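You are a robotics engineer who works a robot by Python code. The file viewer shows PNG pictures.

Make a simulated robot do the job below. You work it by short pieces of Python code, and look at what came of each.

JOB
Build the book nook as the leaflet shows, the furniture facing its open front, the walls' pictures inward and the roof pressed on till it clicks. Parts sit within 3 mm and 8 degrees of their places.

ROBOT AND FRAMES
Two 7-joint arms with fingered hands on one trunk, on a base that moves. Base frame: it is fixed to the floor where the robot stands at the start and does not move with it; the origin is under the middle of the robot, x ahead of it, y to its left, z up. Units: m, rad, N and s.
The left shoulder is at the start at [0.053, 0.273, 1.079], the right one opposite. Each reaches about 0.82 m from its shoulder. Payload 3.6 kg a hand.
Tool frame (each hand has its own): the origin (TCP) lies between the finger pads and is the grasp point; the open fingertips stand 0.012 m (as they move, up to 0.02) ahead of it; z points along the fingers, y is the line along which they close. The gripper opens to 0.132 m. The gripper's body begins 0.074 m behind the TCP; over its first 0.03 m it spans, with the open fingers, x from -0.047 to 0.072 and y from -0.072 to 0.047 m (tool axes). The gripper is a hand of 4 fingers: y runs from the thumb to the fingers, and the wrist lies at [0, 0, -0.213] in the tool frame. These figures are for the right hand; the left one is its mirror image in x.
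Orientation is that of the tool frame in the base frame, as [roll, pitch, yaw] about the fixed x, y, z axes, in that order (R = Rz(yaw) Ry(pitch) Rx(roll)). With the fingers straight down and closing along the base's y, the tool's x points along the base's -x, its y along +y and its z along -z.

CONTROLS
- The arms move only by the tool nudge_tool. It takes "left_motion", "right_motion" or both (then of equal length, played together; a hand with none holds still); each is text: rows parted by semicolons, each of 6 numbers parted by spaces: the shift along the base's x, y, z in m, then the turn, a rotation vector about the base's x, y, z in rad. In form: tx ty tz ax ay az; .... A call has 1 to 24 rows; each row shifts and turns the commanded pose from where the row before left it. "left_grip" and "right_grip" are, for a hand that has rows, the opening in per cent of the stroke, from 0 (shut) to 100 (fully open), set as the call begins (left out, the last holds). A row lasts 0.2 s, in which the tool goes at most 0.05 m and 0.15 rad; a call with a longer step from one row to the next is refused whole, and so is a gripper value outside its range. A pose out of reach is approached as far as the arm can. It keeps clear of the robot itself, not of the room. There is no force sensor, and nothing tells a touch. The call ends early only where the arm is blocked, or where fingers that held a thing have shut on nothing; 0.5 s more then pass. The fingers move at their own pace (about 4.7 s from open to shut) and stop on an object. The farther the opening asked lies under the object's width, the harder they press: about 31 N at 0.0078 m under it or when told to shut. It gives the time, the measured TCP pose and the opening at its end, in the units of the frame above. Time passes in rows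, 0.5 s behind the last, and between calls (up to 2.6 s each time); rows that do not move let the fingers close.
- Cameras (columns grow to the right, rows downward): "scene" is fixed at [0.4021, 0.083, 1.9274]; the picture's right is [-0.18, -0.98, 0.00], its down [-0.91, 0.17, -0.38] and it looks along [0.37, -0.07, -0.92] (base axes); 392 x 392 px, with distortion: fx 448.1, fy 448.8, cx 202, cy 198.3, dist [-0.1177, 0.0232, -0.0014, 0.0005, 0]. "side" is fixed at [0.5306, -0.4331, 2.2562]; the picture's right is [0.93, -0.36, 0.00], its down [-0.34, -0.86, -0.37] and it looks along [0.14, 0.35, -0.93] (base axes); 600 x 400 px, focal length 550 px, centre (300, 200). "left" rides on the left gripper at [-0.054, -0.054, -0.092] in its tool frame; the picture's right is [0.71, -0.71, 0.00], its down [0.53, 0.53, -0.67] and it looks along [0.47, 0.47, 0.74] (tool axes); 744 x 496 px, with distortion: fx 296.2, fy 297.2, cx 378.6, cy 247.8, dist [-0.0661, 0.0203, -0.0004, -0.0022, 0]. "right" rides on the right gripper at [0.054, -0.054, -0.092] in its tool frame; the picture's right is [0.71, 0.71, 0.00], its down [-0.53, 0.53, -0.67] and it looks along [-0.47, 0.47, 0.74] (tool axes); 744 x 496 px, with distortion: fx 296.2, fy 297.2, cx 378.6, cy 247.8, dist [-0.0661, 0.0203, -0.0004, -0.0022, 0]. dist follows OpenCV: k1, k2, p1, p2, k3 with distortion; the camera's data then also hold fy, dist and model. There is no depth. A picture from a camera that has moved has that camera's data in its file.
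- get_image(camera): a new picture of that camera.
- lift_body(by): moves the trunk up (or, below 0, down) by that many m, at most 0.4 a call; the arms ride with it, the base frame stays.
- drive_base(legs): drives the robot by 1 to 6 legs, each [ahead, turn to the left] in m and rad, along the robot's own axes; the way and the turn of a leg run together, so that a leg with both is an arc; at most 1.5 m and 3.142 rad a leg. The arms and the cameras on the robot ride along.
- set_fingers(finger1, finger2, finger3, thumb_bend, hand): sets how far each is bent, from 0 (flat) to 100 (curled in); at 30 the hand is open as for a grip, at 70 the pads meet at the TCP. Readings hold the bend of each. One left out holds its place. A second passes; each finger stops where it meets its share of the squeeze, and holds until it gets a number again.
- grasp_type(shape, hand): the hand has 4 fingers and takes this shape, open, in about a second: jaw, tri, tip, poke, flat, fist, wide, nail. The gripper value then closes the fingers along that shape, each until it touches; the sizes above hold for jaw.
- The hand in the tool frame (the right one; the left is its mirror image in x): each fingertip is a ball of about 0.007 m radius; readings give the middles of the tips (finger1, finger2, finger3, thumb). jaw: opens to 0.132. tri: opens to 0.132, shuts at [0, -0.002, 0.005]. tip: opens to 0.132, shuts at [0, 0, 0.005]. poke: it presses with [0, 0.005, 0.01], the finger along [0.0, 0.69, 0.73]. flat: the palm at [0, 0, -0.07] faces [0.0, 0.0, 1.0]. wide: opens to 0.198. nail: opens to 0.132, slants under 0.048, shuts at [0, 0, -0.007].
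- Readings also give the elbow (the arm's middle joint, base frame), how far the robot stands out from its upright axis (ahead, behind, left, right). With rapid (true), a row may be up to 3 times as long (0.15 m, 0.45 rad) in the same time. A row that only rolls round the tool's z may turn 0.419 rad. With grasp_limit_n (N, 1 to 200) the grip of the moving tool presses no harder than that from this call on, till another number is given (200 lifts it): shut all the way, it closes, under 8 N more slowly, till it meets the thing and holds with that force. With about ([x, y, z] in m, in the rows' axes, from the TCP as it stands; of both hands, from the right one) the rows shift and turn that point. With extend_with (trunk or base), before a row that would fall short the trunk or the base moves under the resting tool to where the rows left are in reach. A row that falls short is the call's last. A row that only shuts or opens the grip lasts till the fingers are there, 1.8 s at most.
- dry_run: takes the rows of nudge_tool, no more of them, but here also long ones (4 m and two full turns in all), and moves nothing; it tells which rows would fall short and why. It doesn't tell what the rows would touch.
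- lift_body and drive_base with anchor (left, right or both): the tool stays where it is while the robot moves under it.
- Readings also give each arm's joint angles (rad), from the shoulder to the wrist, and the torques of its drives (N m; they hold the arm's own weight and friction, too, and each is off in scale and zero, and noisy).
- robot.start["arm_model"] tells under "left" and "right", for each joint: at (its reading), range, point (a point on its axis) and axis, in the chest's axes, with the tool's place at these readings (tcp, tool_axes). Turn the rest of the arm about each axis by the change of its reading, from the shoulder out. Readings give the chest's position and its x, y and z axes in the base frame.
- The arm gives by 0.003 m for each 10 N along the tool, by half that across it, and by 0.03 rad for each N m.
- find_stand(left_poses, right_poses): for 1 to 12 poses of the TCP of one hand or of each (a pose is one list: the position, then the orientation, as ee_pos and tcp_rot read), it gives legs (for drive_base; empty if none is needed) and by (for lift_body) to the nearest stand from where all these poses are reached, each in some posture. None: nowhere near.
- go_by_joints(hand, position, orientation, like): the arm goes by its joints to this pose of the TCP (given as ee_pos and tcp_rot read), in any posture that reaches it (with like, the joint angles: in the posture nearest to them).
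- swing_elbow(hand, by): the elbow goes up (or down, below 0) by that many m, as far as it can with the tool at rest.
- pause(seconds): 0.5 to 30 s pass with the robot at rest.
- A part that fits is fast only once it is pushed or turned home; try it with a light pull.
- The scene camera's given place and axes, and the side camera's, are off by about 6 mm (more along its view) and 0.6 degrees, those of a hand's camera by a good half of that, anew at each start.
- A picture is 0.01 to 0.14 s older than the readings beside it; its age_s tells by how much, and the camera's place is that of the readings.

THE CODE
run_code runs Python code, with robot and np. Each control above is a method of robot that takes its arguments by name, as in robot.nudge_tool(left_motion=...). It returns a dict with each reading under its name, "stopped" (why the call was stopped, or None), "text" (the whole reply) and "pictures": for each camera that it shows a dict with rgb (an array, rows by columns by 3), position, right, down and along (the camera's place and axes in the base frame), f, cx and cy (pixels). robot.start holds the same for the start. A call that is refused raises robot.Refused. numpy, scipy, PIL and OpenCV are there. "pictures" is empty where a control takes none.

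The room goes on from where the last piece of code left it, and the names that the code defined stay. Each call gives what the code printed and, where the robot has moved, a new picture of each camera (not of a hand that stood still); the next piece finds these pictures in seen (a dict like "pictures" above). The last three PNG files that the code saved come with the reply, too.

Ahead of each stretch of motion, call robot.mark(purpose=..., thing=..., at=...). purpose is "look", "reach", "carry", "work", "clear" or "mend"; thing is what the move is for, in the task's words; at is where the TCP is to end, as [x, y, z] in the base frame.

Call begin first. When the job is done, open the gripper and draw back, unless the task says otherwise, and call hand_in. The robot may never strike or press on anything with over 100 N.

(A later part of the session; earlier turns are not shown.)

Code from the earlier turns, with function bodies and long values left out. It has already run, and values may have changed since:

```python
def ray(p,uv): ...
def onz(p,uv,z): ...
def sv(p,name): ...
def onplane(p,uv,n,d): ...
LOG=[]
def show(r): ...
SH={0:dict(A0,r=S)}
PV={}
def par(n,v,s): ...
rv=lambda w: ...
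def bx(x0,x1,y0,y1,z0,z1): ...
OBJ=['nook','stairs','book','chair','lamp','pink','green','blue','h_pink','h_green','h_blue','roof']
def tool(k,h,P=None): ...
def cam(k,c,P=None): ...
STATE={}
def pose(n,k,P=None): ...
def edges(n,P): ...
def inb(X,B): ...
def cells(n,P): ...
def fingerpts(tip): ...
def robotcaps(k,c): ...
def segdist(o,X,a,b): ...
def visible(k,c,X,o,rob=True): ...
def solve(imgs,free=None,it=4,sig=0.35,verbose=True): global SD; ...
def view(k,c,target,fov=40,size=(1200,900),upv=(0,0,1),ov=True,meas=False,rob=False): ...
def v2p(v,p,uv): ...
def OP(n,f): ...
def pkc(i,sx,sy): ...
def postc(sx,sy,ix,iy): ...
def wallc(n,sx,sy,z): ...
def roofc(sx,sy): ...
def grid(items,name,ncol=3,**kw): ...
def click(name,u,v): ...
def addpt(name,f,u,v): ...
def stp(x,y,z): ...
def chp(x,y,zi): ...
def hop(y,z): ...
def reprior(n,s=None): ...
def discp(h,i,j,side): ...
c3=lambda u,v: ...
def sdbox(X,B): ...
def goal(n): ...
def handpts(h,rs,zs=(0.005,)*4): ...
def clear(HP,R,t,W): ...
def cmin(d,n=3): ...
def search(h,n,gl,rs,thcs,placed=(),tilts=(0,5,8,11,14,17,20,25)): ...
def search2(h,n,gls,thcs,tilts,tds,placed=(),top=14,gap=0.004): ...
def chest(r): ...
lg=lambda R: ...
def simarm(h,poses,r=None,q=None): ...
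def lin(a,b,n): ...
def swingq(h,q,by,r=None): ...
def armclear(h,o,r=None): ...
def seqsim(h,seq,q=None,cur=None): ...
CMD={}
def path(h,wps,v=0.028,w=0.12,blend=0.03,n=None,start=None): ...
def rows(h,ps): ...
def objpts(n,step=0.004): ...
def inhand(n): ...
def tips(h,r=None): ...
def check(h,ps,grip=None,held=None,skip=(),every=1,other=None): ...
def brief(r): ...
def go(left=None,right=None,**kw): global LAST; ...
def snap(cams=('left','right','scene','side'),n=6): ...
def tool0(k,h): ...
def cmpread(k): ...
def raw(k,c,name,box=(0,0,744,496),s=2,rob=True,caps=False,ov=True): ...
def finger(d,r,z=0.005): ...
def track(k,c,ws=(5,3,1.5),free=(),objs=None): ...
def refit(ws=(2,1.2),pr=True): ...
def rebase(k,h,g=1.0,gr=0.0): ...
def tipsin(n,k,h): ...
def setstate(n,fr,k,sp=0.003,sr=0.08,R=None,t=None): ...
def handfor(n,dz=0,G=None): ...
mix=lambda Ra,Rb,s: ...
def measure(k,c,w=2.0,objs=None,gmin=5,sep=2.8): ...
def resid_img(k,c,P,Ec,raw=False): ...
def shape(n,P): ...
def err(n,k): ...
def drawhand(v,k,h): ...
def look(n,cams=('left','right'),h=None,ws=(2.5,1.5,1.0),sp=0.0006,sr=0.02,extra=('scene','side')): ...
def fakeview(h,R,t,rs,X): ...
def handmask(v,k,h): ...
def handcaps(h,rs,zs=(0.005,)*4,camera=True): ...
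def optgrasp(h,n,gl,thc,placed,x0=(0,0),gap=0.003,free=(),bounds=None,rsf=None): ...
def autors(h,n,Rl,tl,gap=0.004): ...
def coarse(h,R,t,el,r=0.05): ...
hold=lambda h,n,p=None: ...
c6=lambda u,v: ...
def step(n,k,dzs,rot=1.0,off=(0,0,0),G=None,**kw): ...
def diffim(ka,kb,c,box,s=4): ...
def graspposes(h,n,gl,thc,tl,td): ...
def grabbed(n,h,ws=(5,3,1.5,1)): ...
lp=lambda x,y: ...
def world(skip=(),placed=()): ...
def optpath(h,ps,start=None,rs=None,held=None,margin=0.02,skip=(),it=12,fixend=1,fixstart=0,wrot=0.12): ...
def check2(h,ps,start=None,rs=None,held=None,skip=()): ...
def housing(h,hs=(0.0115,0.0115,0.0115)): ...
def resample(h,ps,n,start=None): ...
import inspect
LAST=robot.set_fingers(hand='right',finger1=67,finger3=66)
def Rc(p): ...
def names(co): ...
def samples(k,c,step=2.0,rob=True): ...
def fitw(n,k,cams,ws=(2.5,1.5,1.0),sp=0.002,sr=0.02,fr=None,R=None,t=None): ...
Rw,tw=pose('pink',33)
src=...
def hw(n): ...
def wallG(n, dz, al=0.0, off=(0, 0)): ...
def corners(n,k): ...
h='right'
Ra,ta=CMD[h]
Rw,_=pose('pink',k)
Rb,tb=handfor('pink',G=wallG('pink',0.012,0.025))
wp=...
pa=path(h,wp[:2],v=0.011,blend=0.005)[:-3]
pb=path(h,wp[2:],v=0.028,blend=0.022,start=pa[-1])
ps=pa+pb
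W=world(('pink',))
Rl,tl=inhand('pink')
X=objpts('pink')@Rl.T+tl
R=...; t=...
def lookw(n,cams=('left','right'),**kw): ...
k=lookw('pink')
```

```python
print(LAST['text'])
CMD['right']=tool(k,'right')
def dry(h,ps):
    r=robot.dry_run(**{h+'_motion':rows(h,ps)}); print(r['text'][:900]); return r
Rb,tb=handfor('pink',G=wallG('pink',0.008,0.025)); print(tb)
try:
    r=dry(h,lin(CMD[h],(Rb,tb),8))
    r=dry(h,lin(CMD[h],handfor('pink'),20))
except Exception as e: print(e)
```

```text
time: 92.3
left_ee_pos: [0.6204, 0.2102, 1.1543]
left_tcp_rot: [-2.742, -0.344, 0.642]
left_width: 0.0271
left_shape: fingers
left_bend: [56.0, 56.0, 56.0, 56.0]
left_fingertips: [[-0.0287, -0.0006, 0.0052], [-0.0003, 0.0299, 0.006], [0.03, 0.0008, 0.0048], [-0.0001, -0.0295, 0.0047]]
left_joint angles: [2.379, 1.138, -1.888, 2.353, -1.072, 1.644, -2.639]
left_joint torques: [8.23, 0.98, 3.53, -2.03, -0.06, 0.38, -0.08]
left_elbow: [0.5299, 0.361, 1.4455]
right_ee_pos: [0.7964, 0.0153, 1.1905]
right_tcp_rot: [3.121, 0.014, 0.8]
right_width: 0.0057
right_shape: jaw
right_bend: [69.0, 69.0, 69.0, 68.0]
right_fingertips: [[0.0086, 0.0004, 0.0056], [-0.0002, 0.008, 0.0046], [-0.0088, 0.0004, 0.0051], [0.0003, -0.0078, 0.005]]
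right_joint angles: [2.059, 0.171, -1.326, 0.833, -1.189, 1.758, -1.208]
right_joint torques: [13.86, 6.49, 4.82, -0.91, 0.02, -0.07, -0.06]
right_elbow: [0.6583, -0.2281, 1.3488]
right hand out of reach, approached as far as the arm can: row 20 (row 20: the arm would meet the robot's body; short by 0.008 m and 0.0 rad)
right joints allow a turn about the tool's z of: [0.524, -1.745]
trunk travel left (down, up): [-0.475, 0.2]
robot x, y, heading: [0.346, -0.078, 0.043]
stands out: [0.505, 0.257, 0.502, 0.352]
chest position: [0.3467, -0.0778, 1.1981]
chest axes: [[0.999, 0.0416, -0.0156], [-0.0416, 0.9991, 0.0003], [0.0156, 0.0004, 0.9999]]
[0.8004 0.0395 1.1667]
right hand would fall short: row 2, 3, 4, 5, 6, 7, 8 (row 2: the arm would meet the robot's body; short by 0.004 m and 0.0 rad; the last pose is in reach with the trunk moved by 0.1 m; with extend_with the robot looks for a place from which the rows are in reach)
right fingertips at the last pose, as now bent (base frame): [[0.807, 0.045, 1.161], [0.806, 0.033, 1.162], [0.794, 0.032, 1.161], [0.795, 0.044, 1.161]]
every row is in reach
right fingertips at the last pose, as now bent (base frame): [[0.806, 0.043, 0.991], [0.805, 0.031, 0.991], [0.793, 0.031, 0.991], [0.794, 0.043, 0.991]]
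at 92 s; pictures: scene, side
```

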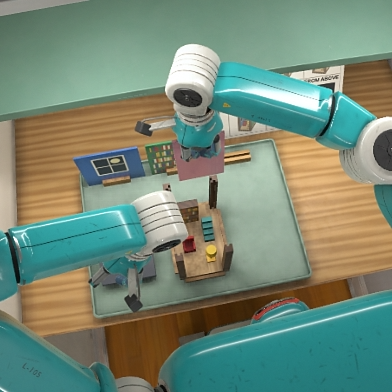

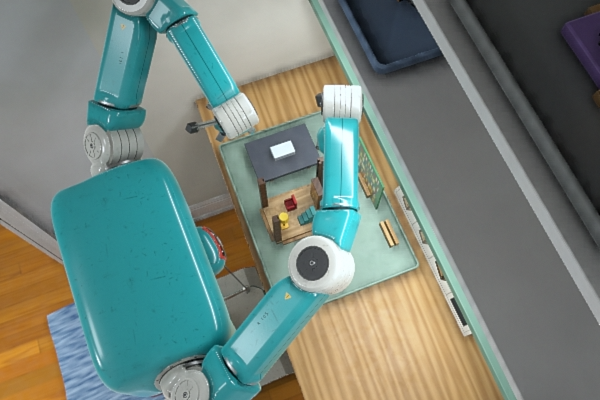

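```python
import re
def short(h,ps):
    t=robot.dry_run(**{h+'_motion':rows(h,ps)})['text']
    m=re.search(r'fall short: row (\d+)[^(]*\(([^;]*);',t); return None if m is None else (int(m.group(1)),m.group(2))
for z in(1.17,1.14,1.11,1.08,1.05,1.02,0.995):
    ps=lin(CMD[h],(Rb,np.array([0.80,0.0,z])),3)+[(Rb,np.array([0.80,y,z])) for y in np.arange(0.015,0.115,0.005)]
    s=short(h,ps); o=simarm(h,ps[:s[0]]) if s else None
    print(z,s,ps[s[0]-1][1] if s else '',o[-1].round(2) if s else '')
o=simarm(h,lin(CMD[h],(Rb,tb),8)); print(o[-1].round(2))
for d in(-0.08,-0.05,-0.02,0.02): print(d,swingq(h,o[-1,:7],d).round(2))
```

```text
1.17 (7, "row 7: the arm would meet the robot's body") [0.8  0.03 1.17] [ 2.04  0.11 -1.35  0.78 -1.21  1.72 -1.21  0.66 -0.21  1.33]
1.14 (8, "row 8: the arm would meet the robot's body") [0.8   0.035 1.14 ] [ 2.    0.1  -1.37  0.82 -1.23  1.67 -1.19  0.66 -0.21  1.32]
1.11 (9, "row 9: the arm would meet the robot's body") [0.8  0.04 1.11] [ 1.95  0.08 -1.39  0.85 -1.26  1.62 -1.17  0.67 -0.21  1.3 ]
1.08 (10, "row 10: the arm would meet the robot's body") [0.8   0.045 1.08 ] [ 1.91  0.06 -1.41  0.85 -1.28  1.57 -1.15  0.67 -0.21  1.29]
1.05 (11, "row 11: the arm would meet the robot's body") [0.8  0.05 1.05] [ 1.87  0.02 -1.44  0.85 -1.31  1.53 -1.15  0.67 -0.21  1.27]
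1.02 (11, "row 11: the arm would meet the robot's body") [0.8  0.05 1.02] [ 1.82  0.01 -1.46  0.86 -1.33  1.48 -1.14  0.67 -0.21  1.25]
0.995 (11, "row 11: the arm would meet the robot's body") [0.8   0.05  0.995] [ 1.78 -0.01 -1.49  0.86 -1.36  1.45 -1.13  0.67 -0.21  1.24]
[ 2.05  0.06 -1.35  0.71 -1.22  1.72 -1.24  0.65 -0.2   1.33]
-0.08 [ 1.77 -0.2  -0.3   0.69 -2.39  2.12 -1.34]
-0.05 [ 1.85 -0.05 -0.75  0.7  -1.86  1.97 -1.23]
-0.02 [ 1.96  0.03 -1.11  0.7  -1.47  1.82 -1.22]
0.02 [ 2.15  0.07 -1.61  0.71 -0.95  1.63 -1.29]
at 92 s; pictures: scene, side
```

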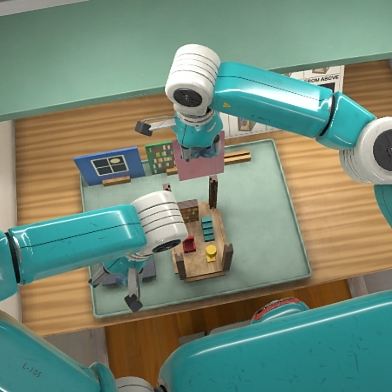

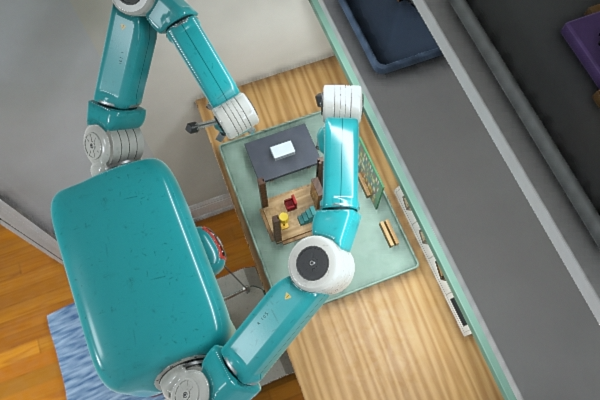

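```python
print(robot.start['text'][:1500])
grid([(k,'side',[0.5,-0.05,0.2],0.6),(0,'side',[0.4,-0.05,0.2],0.7),(k,'left',[0.55,0.0,0.2],0.5),(k,'right',[0.5,-0.15,0.2],0.6)],'a',ncol=2,size=(700,700))
```

```text
time: 0.0
left_ee_pos: [0.3984, 0.1294, 1.2219]
left_tcp_rot: [3.14, 0.0, 3.141]
left_width: 0.132
left_shape: jaw
left_bend: [30.0, 30.0, 30.0, 30.0]
left_fingertips: [[-0.073, -0.0004, 0.0051], [0.0009, 0.0731, 0.0054], [0.0723, -0.0001, 0.0048], [0.0005, -0.074, 0.0038]]
left_joint angles: [2.347, 0.853, -1.333, 1.279, -0.88, 2.011, -0.457]
left_joint torques: [10.72, 3.04, 3.99, -2.27, 0.02, 0.02, -0.1]
left_elbow: [0.265, 0.3503, 1.3011]
right_ee_pos: [0.3962, -0.134, 1.1291]
right_tcp_rot: [3.139, -0.001, -3.141]
right_width: 0.1317
right_shape: jaw
right_bend: [30.0, 30.0, 30.0, 30.0]
right_fingertips: [[0.0721, 0.0002, 0.0049], [0.0003, 0.0712, 0.005], [-0.0719, 0.0006, 0.0044], [0.0002, -0.0726, 0.0048]]
right_joint angles: [2.29, 0.974, -1.482, 1.63, -0.867, 1.726, 2.74]
right_joint torques: [11.04, 0.78, 5.29, -2.51, 0.1, 0.1, -0.14]
right_elbow: [0.2634, -0.3851, 1.2819]
trunk travel left (down, up): [-0.325, 0.35]
robot x, y, heading: [0.0004, 0.0009, 0.003]
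stands out: [0.479, 0.253, 0.412, 0.452]
chest position: [0.0176, -0.0016, 1.0493]
chest axes: [[0.9969, -0.0001, -0.0786], [0.0001, 1.0, 0.0], [0.0786, 0.0, 0.9969]]
at 92 s; pictures: a.png
```

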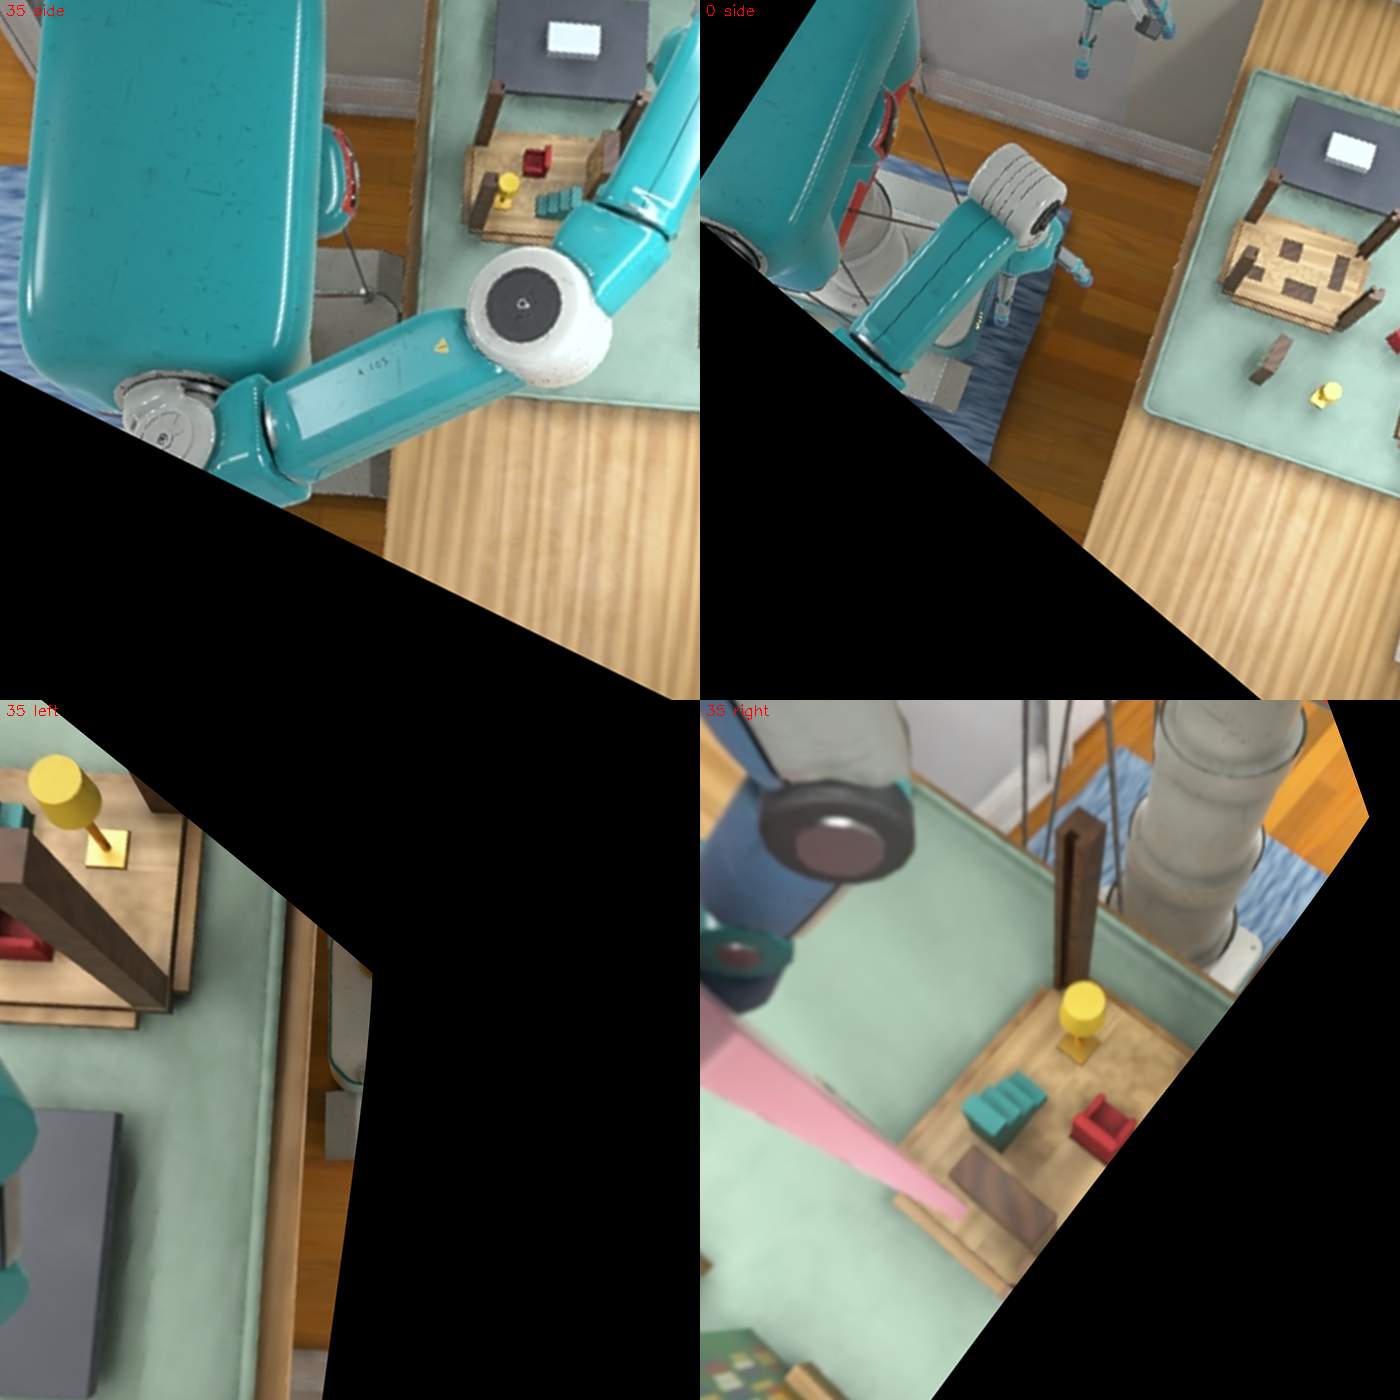

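```python
LAST=robot.drive_base(legs=[[0,0.06]],anchor='left'); brief(LAST); print(LAST['robot x, y, heading'])
k=lookw('pink')
CMD['right']=tool(k,'right'); CMD['left']=tool(k,'left')
raw(k,'right','a',box=(260,0,500,420),s=3); raw(k,'left','b',box=(0,296,250,496),s=5)
Rb,tb=handfor('pink',G=wallG('pink',0.008,0.025)); print(tb)
print(short(h,lin(CMD[h],(Rb,tb),6)+[(Rb,tb+[0,0.004*i,0]) for i in range(1,12)]))
```

```text
t 94.5 stopped: stopped in leg 1: the robot was blocked; the commanded pose is now the measured one chest z 1.1988
left pos [0.6147, 0.2126, 1.1545] err mm [-5.3  2.6 -0.5] rot [-0.005  0.     0.005] w 0.0271 bend [56.0, 56.0, 56.0, 56.0] tips r [0.0287 0.0299 0.03   0.0295] z [0.0052 0.006  0.0048 0.0047] el [0.5183, 0.3626, 1.4446]
right pos [0.7906, 0.0418, 1.1913] err mm [-6.9 26.4  0.3] rot [0.001 0.003 0.062] w 0.0057 bend [69.0, 69.0, 69.0, 68.0] tips r [0.0086 0.008  0.0088 0.0078] z [0.0056 0.0046 0.0051 0.005 ] el [0.6607, -0.2031, 1.3464]
{'stopped in leg 1': 'the robot was blocked; the commanded pose is now the measured one'}
[0.3404, -0.0783, 0.087]
shot 36
{(36, 'right'): (1342, 0.17)}
moved [-0.19  0.09  0.39] [-0.01 -0.01  0.05] sd [0.14 0.15 0.1  0.86 0.82 1.32]
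{(36, 'left'): (1113, 0.12), (36, 'right'): (1288, 0.17)}
moved [ 0.12  0.06 -0.37] [-0.08 -0.01 -0.06] sd [0.1  0.14 0.1  0.76 0.67 1.07]
corner 1 across,along,up mm [-14.08   3.99  33.75]
corner -1 across,along,up mm [-7.89  4.22 35.89]
turn mrad (in plane, lean, yaw) [-23.4  14.7  66.3]
[0.8005 0.0395 1.1667]
(10, "row 10: the arm would meet the robot's body")
at 95 s; pictures: scene, right, left, side, a.png, b.png
```

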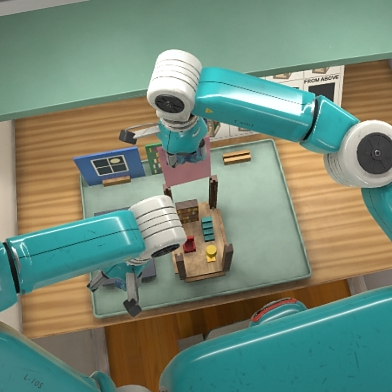

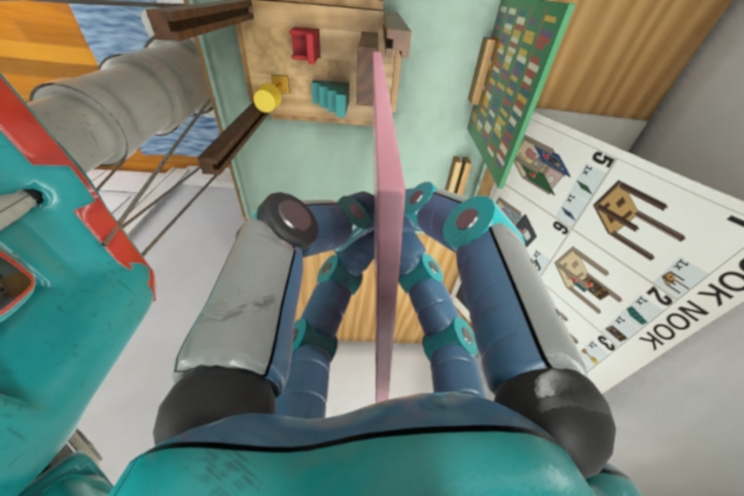

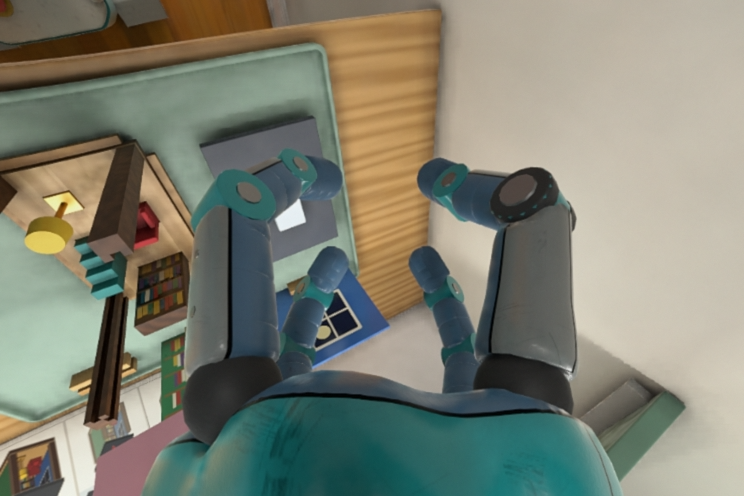

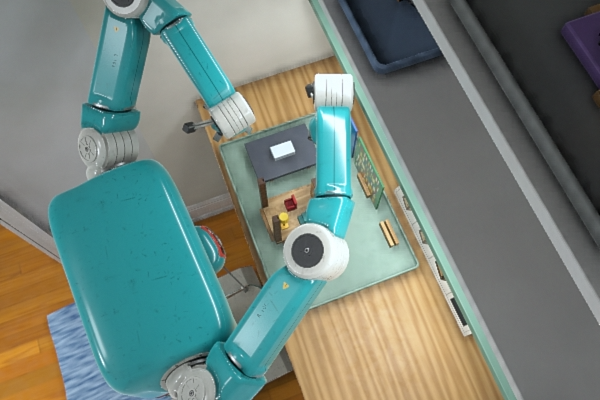

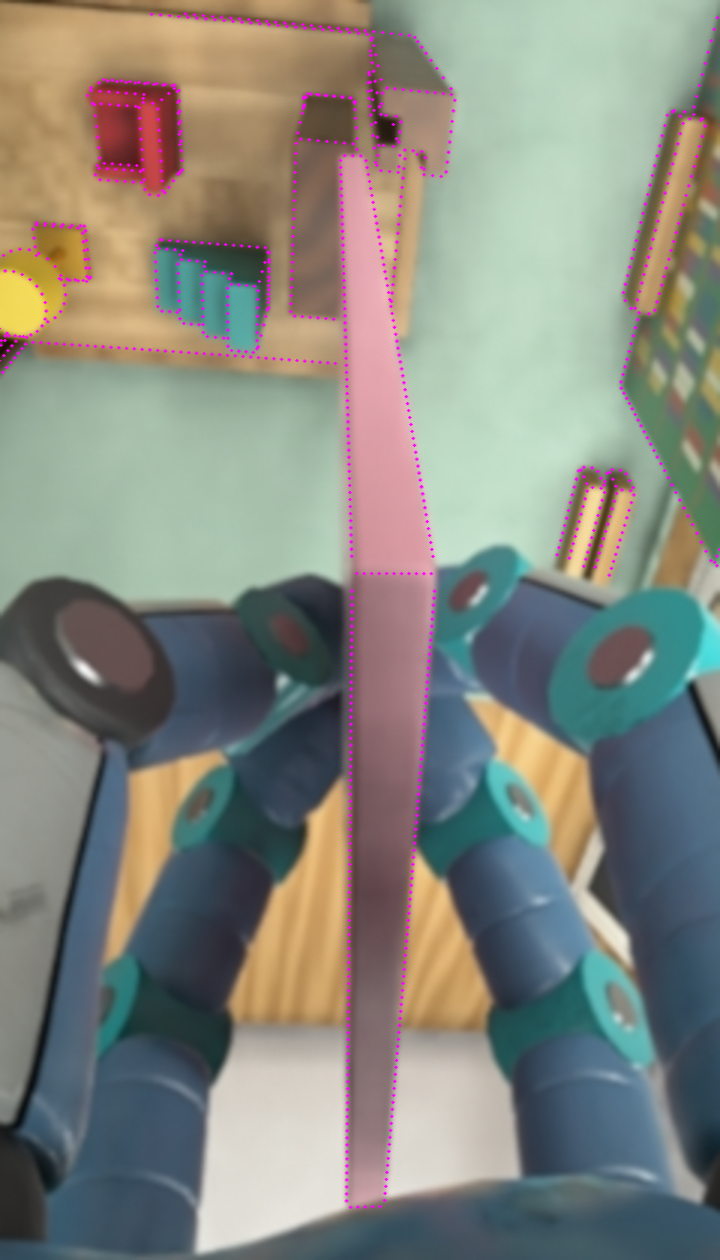

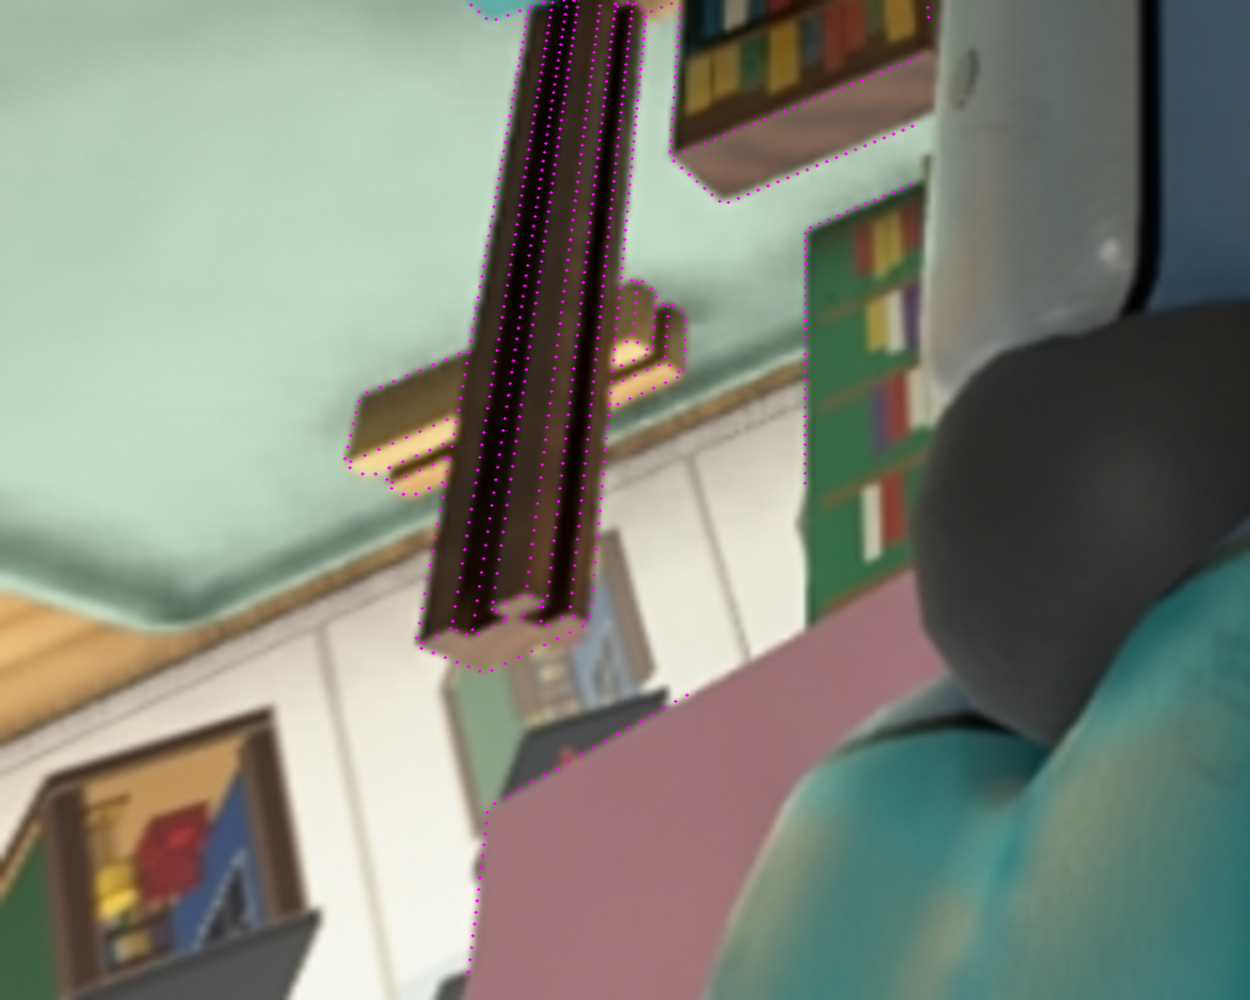

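```python
print(LAST['text'])
ims=[]
for kk,c in[(0,'left'),(0,'right'),(1,'left'),(1,'right')]:
    ims.append(SH[kk][c]['rgb'])
sv(np.vstack([np.hstack(ims[:2]),np.hstack(ims[2:])]),'a.png')
grid([(35,'side',[0.55,-0.1,0.1],0.45),(36,'side',[0.55,-0.1,0.1],0.45),(0,'side',[0.55,-0.1,0.1],0.45),(0,'scene',[0.55,-0.1,0.1],0.6)],'b',ncol=2,size=(700,700))
```

```text
time: 94.5
left_ee_pos: [0.6147, 0.2126, 1.1545]
left_tcp_rot: [-2.746, -0.345, 0.651]
left_width: 0.0271
left_shape: fingers
left_bend: [56.0, 56.0, 56.0, 56.0]
left_fingertips: [[-0.0287, -0.0006, 0.0052], [-0.0003, 0.0299, 0.006], [0.03, 0.0008, 0.0048], [-0.0001, -0.0295, 0.0047]]
left_joint angles: [2.363, 1.117, -1.869, 2.339, -1.087, 1.642, -2.66]
left_joint torques: [8.2, 0.94, 3.81, -1.94, -0.06, 0.35, -0.08]
left_elbow: [0.5183, 0.3626, 1.4446]
right_ee_pos: [0.7906, 0.0418, 1.1913]
right_tcp_rot: [3.125, 0.015, 0.861]
right_width: 0.0057
right_shape: jaw
right_bend: [69.0, 69.0, 69.0, 68.0]
right_fingertips: [[0.0086, 0.0004, 0.0056], [-0.0002, 0.008, 0.0046], [-0.0088, 0.0004, 0.0051], [0.0003, -0.0078, 0.005]]
right_joint angles: [2.073, 0.126, -1.321, 0.763, -1.189, 1.768, -1.244]
right_joint torques: [13.99, 7.37, 4.95, -1.19, 0.11, 0.08, -0.18]
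right_elbow: [0.6607, -0.2031, 1.3464]
trunk travel left (down, up): [-0.475, 0.2]
robot x, y, heading: [0.3404, -0.0783, 0.087]
stands out: [0.505, 0.258, 0.497, 0.353]
chest position: [0.3468, -0.0805, 1.1988]
chest axes: [[0.9962, 0.0859, -0.0153], [-0.0859, 0.9963, 0.0], [0.0152, 0.0013, 0.9999]]
stopped in leg 1: the robot was blocked; the commanded pose is now the measured one
at 95 s; pictures: a.png, b.png
```

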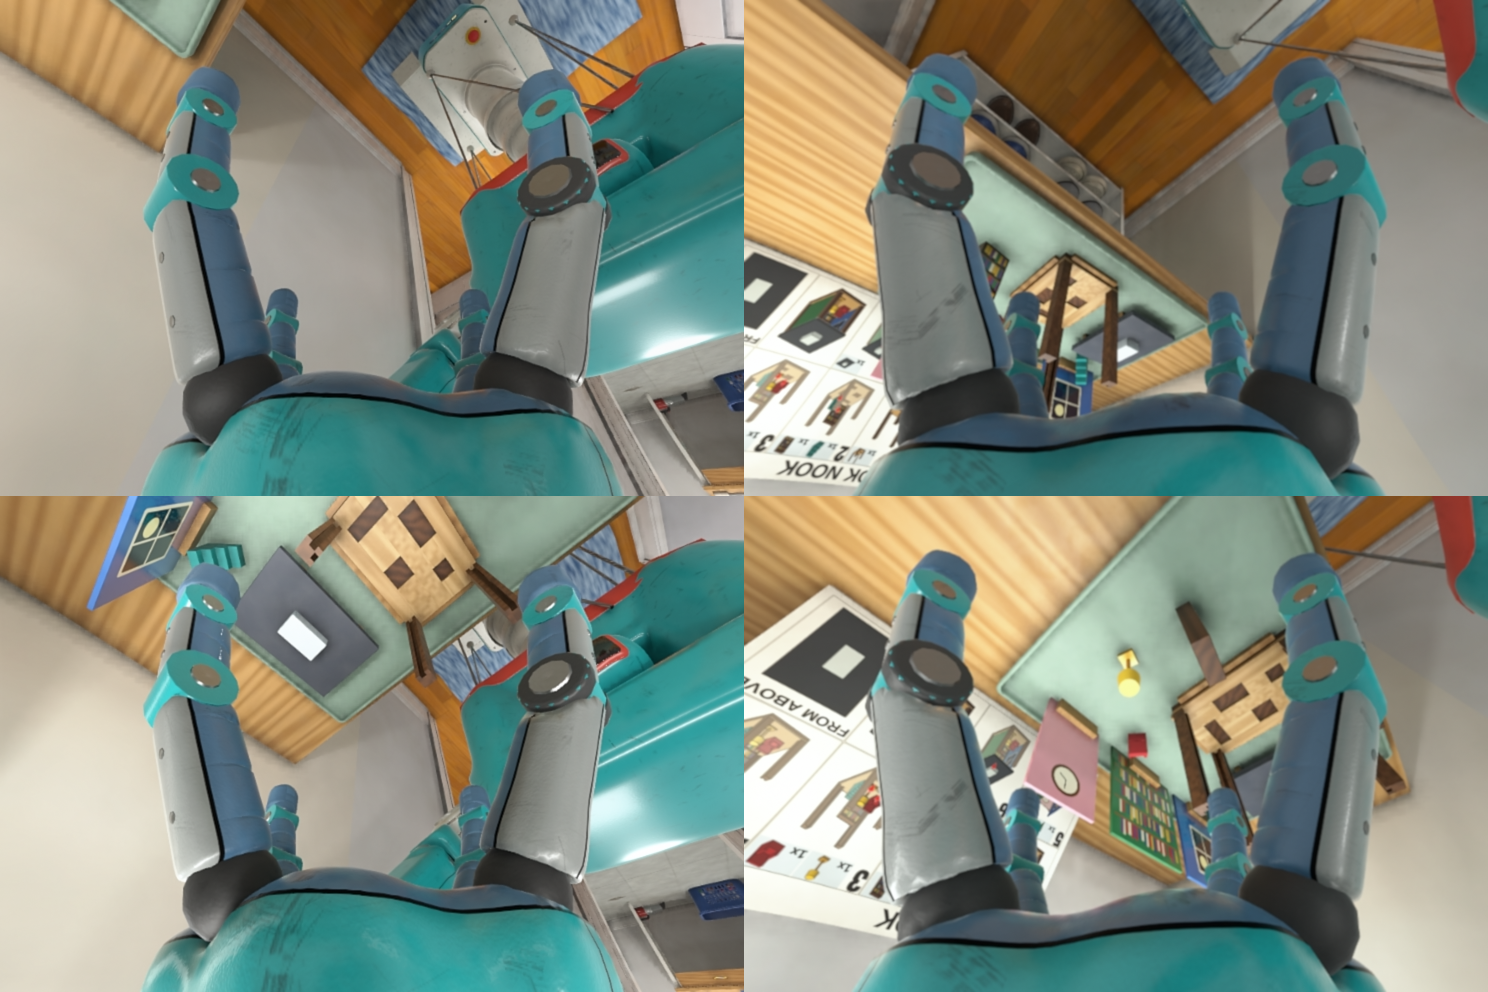

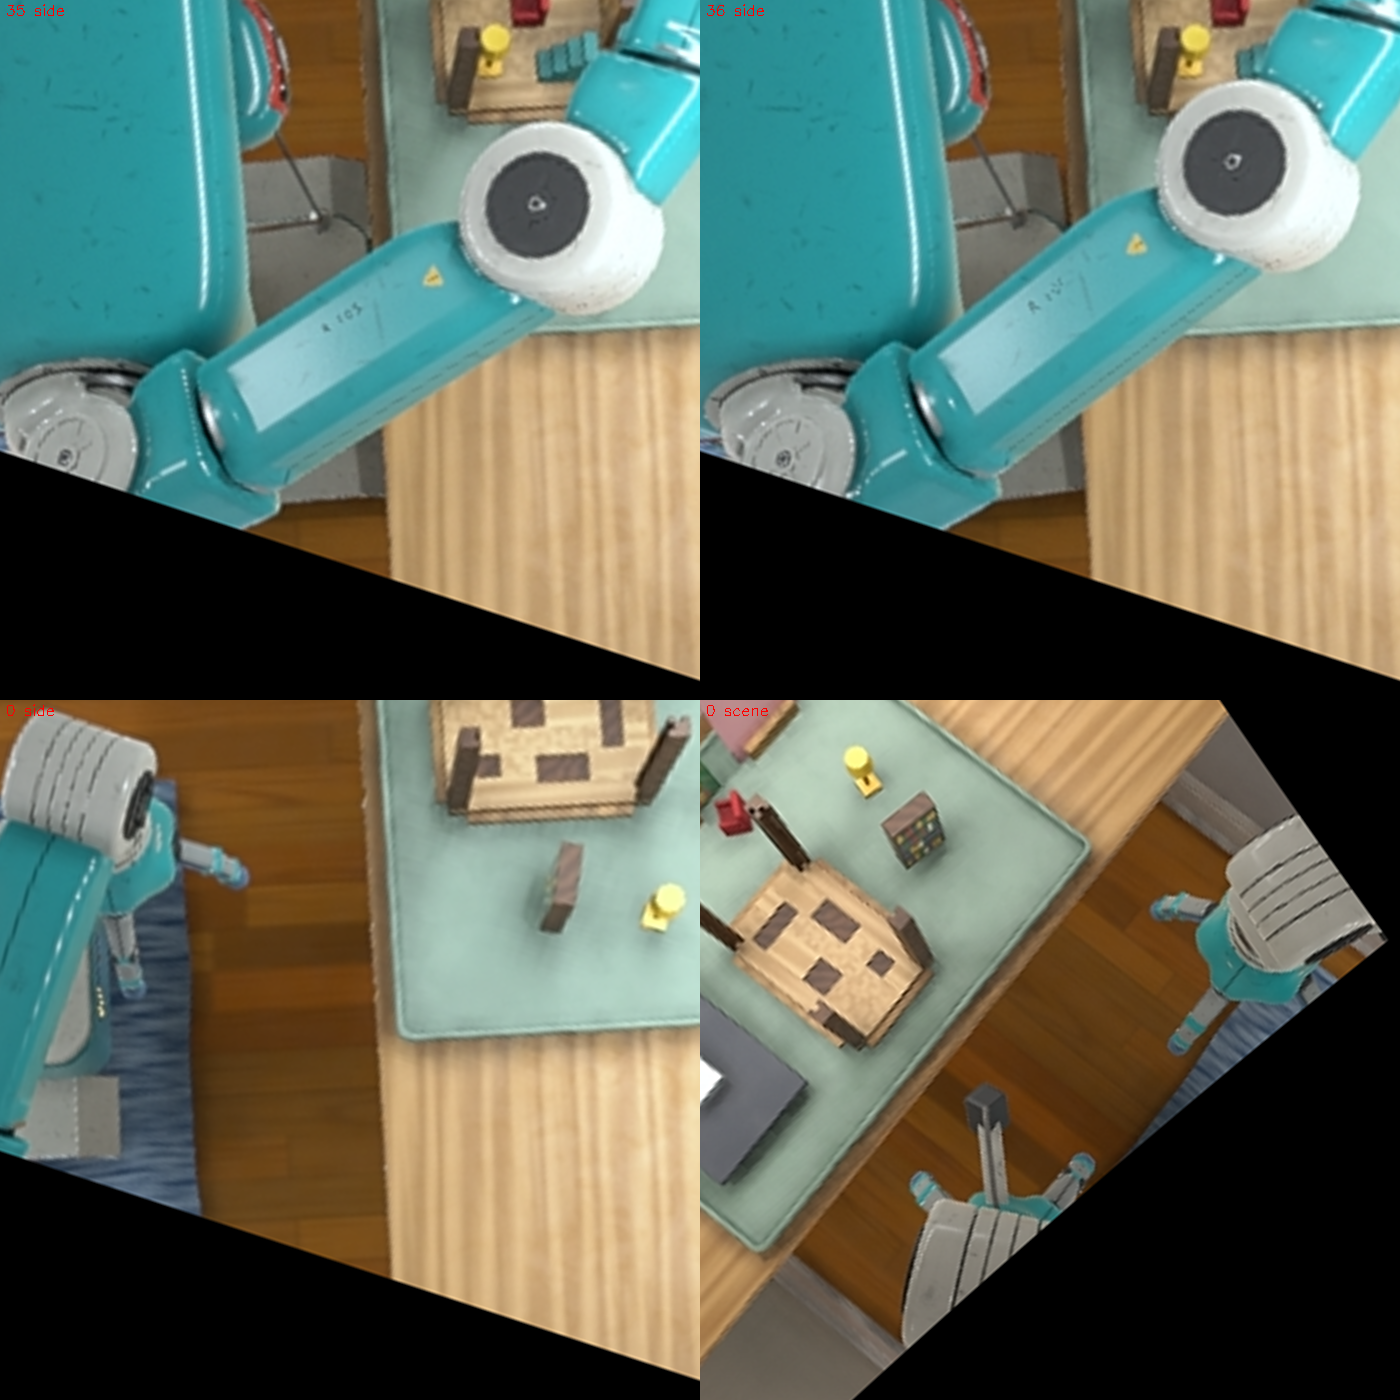

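```python
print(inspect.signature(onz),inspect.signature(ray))
p=cam(0,'right')
for uv in[(1122-744,192),(1000-744,85),(965-744,55)]:
    print([np.round(onz(p,uv,z),3) for z in(0,0.05)])
e=np.array(LAST['left_elbow'])
grid([(36,'side',e,0.3),(36,'scene',e,0.3),(36,'right',[0.5,-0.1,0.9],0.25),(35,'right',[0.5,-0.1,0.9],0.25)],'b',ncol=2,size=(700,700))
for c_,r_ in LOG[:30:3]: print(r_['left_elbow'],r_['stands out'],r_['robot x, y, heading'],r_['left_joint torques'])
```

```text
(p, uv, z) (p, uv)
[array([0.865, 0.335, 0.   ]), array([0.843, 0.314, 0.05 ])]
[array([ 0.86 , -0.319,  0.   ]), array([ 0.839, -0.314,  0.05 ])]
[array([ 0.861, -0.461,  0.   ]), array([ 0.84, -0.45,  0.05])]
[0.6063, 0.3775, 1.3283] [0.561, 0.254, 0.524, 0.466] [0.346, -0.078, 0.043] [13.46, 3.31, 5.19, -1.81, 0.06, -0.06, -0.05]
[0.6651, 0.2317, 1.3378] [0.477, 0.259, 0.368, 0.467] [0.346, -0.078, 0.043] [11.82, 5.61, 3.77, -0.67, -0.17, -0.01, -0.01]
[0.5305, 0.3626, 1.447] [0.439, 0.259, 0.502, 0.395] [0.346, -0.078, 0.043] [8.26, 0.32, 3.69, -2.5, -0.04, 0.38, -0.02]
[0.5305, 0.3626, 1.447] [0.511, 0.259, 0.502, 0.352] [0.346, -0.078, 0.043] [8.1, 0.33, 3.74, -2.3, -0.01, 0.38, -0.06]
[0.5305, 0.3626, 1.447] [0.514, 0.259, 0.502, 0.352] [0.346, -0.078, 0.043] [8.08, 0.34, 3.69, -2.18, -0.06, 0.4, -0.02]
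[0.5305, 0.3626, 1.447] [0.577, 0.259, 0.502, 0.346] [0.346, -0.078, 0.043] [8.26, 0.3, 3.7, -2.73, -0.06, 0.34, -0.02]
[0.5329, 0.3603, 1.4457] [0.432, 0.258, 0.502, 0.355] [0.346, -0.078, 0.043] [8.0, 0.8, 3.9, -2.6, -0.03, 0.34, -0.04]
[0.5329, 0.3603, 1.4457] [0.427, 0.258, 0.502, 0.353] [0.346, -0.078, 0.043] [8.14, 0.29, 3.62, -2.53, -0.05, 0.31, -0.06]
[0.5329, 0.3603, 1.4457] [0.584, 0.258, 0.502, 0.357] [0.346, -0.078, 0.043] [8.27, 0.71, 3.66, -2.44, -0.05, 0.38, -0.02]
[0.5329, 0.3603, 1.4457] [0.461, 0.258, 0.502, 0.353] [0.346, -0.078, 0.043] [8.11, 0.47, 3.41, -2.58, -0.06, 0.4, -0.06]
at 95 s; pictures: b.png
```

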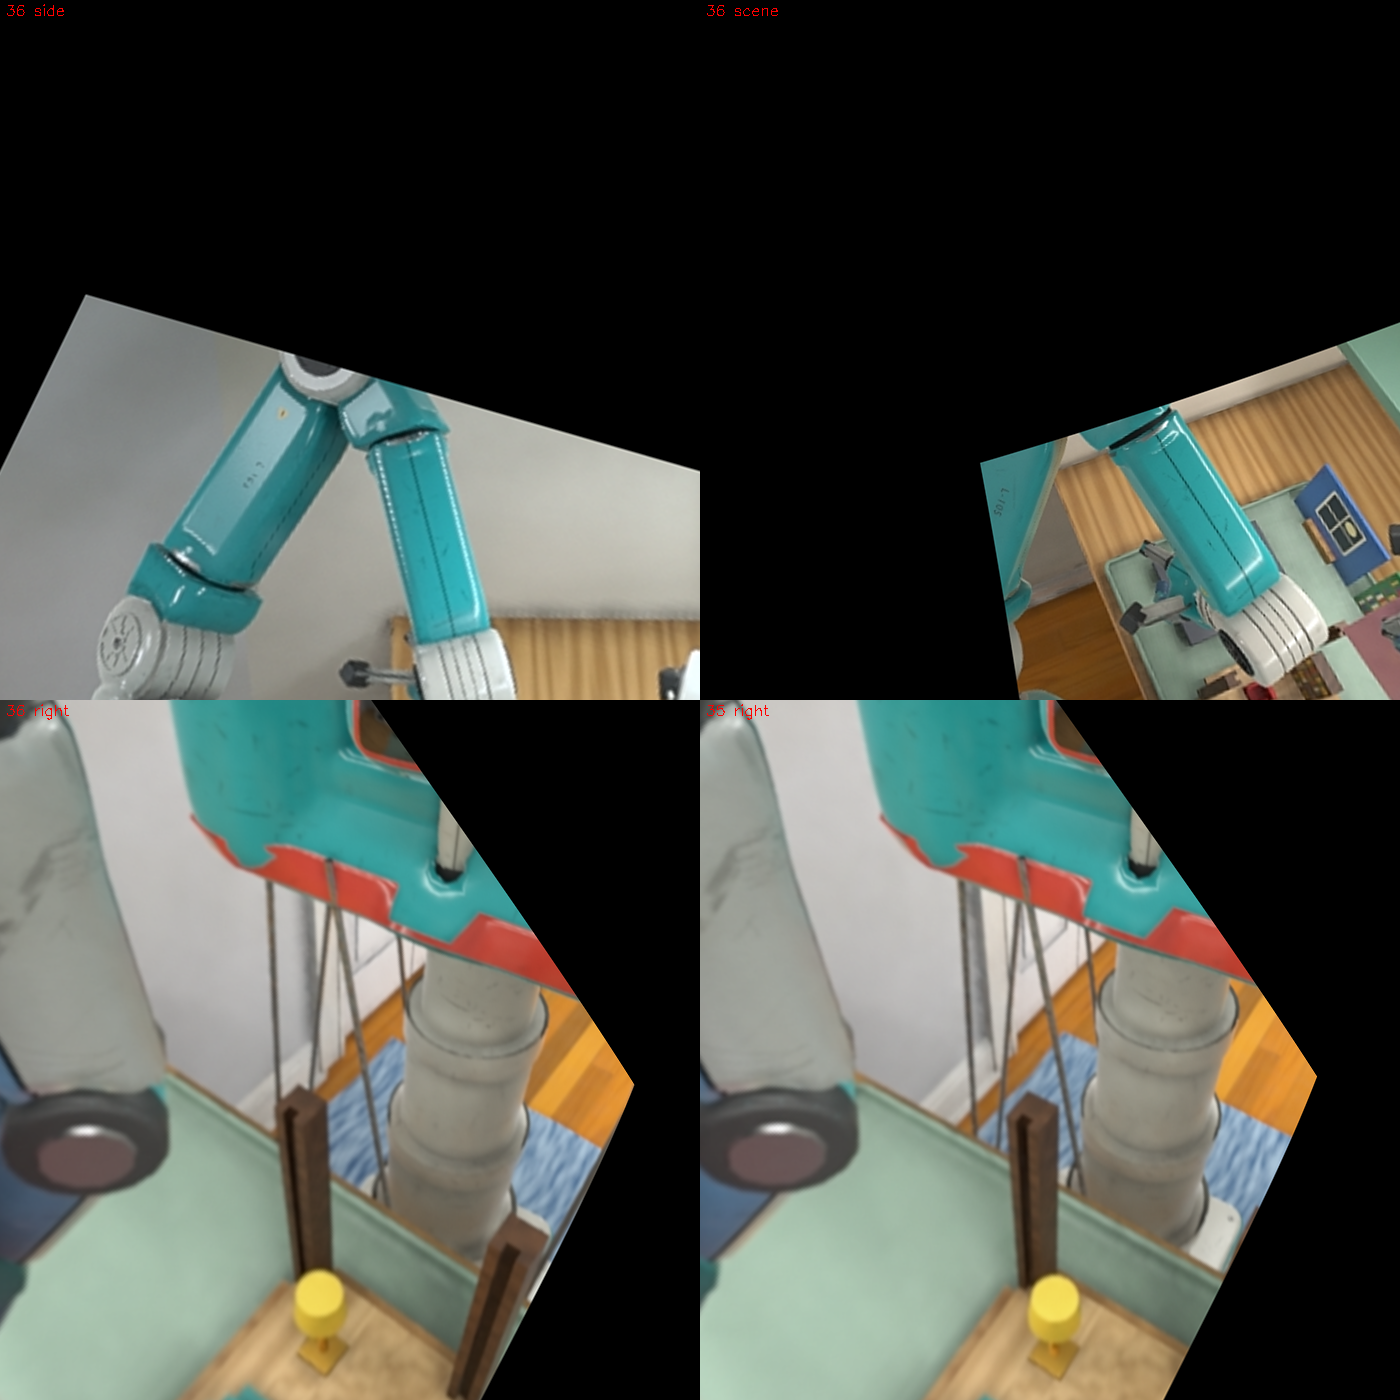

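```python
ps=path(h,[(Rb,tb+[0,0,0.012]),(Rb,tb)],v=0.01,w=0.04,blend=0.005); print(len(ps))
r=go(right=ps)
k=lookw('pink')
def showw(n,k,half=0.02,ov=False):
    Rn,tn=goal(n); it=[]
    for c in('right','left'):
        for s in(1,-1): it.append((k,c,tn+Rn@[0,s*hw(n),PV['nookd'][4]],half))
    return it
it=showw('pink',k); grid([it[0],it[3]],'a',ncol=2,size=(700,700)); grid([it[0],it[3]],'b',ncol=2,size=(700,700),ov=True)
```

```text
5
t 96.0 stopped: None chest z 1.1988
left pos [0.615, 0.2126, 1.1544] err mm [ 0.5 -1.4 -0.2] rot [-0.     0.001  0.002] w 0.0271 bend [56.0, 56.0, 56.0, 56.0] tips r [0.0287 0.0299 0.03   0.0295] z [0.0052 0.006  0.0048 0.0047] el [0.5183, 0.3626, 1.4446]
right pos [0.8014, 0.0387, 1.1673] err mm [ 0.9 -0.8  0.6] rot [-0.003 -0.003  0.003] w 0.0057 bend [69.0, 69.0, 69.0, 68.0] tips r [0.0086 0.008  0.0088 0.0078] z [0.0056 0.0046 0.0051 0.005 ] el [0.6676, -0.2117, 1.3369]
{"right joints allow a turn about the tool's z of": [0.524, -1.745]}
shot 37
{(37, 'right'): (1615, 0.19)}
moved [ 1.39 -1.36 -0.17] [0.41 0.44 0.05] sd [0.18 0.18 0.11 1.05 1.03 1.34]
{(37, 'left'): (1119, 0.11), (37, 'right'): (1516, 0.18)}
moved [-1.17  1.61  0.33] [-0.46 -0.31  0.05] sd [0.12 0.22 0.11 1.14 0.76 1.14]
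corner 1 across,along,up mm [ 0.63 -0.02  7.51]
corner -1 across,along,up mm [0.63 0.01 9.97]
turn mrad (in plane, lean, yaw) [-26.3  -4.2   0.1]
at 96 s; pictures: scene, right, side, a.png, b.png
```

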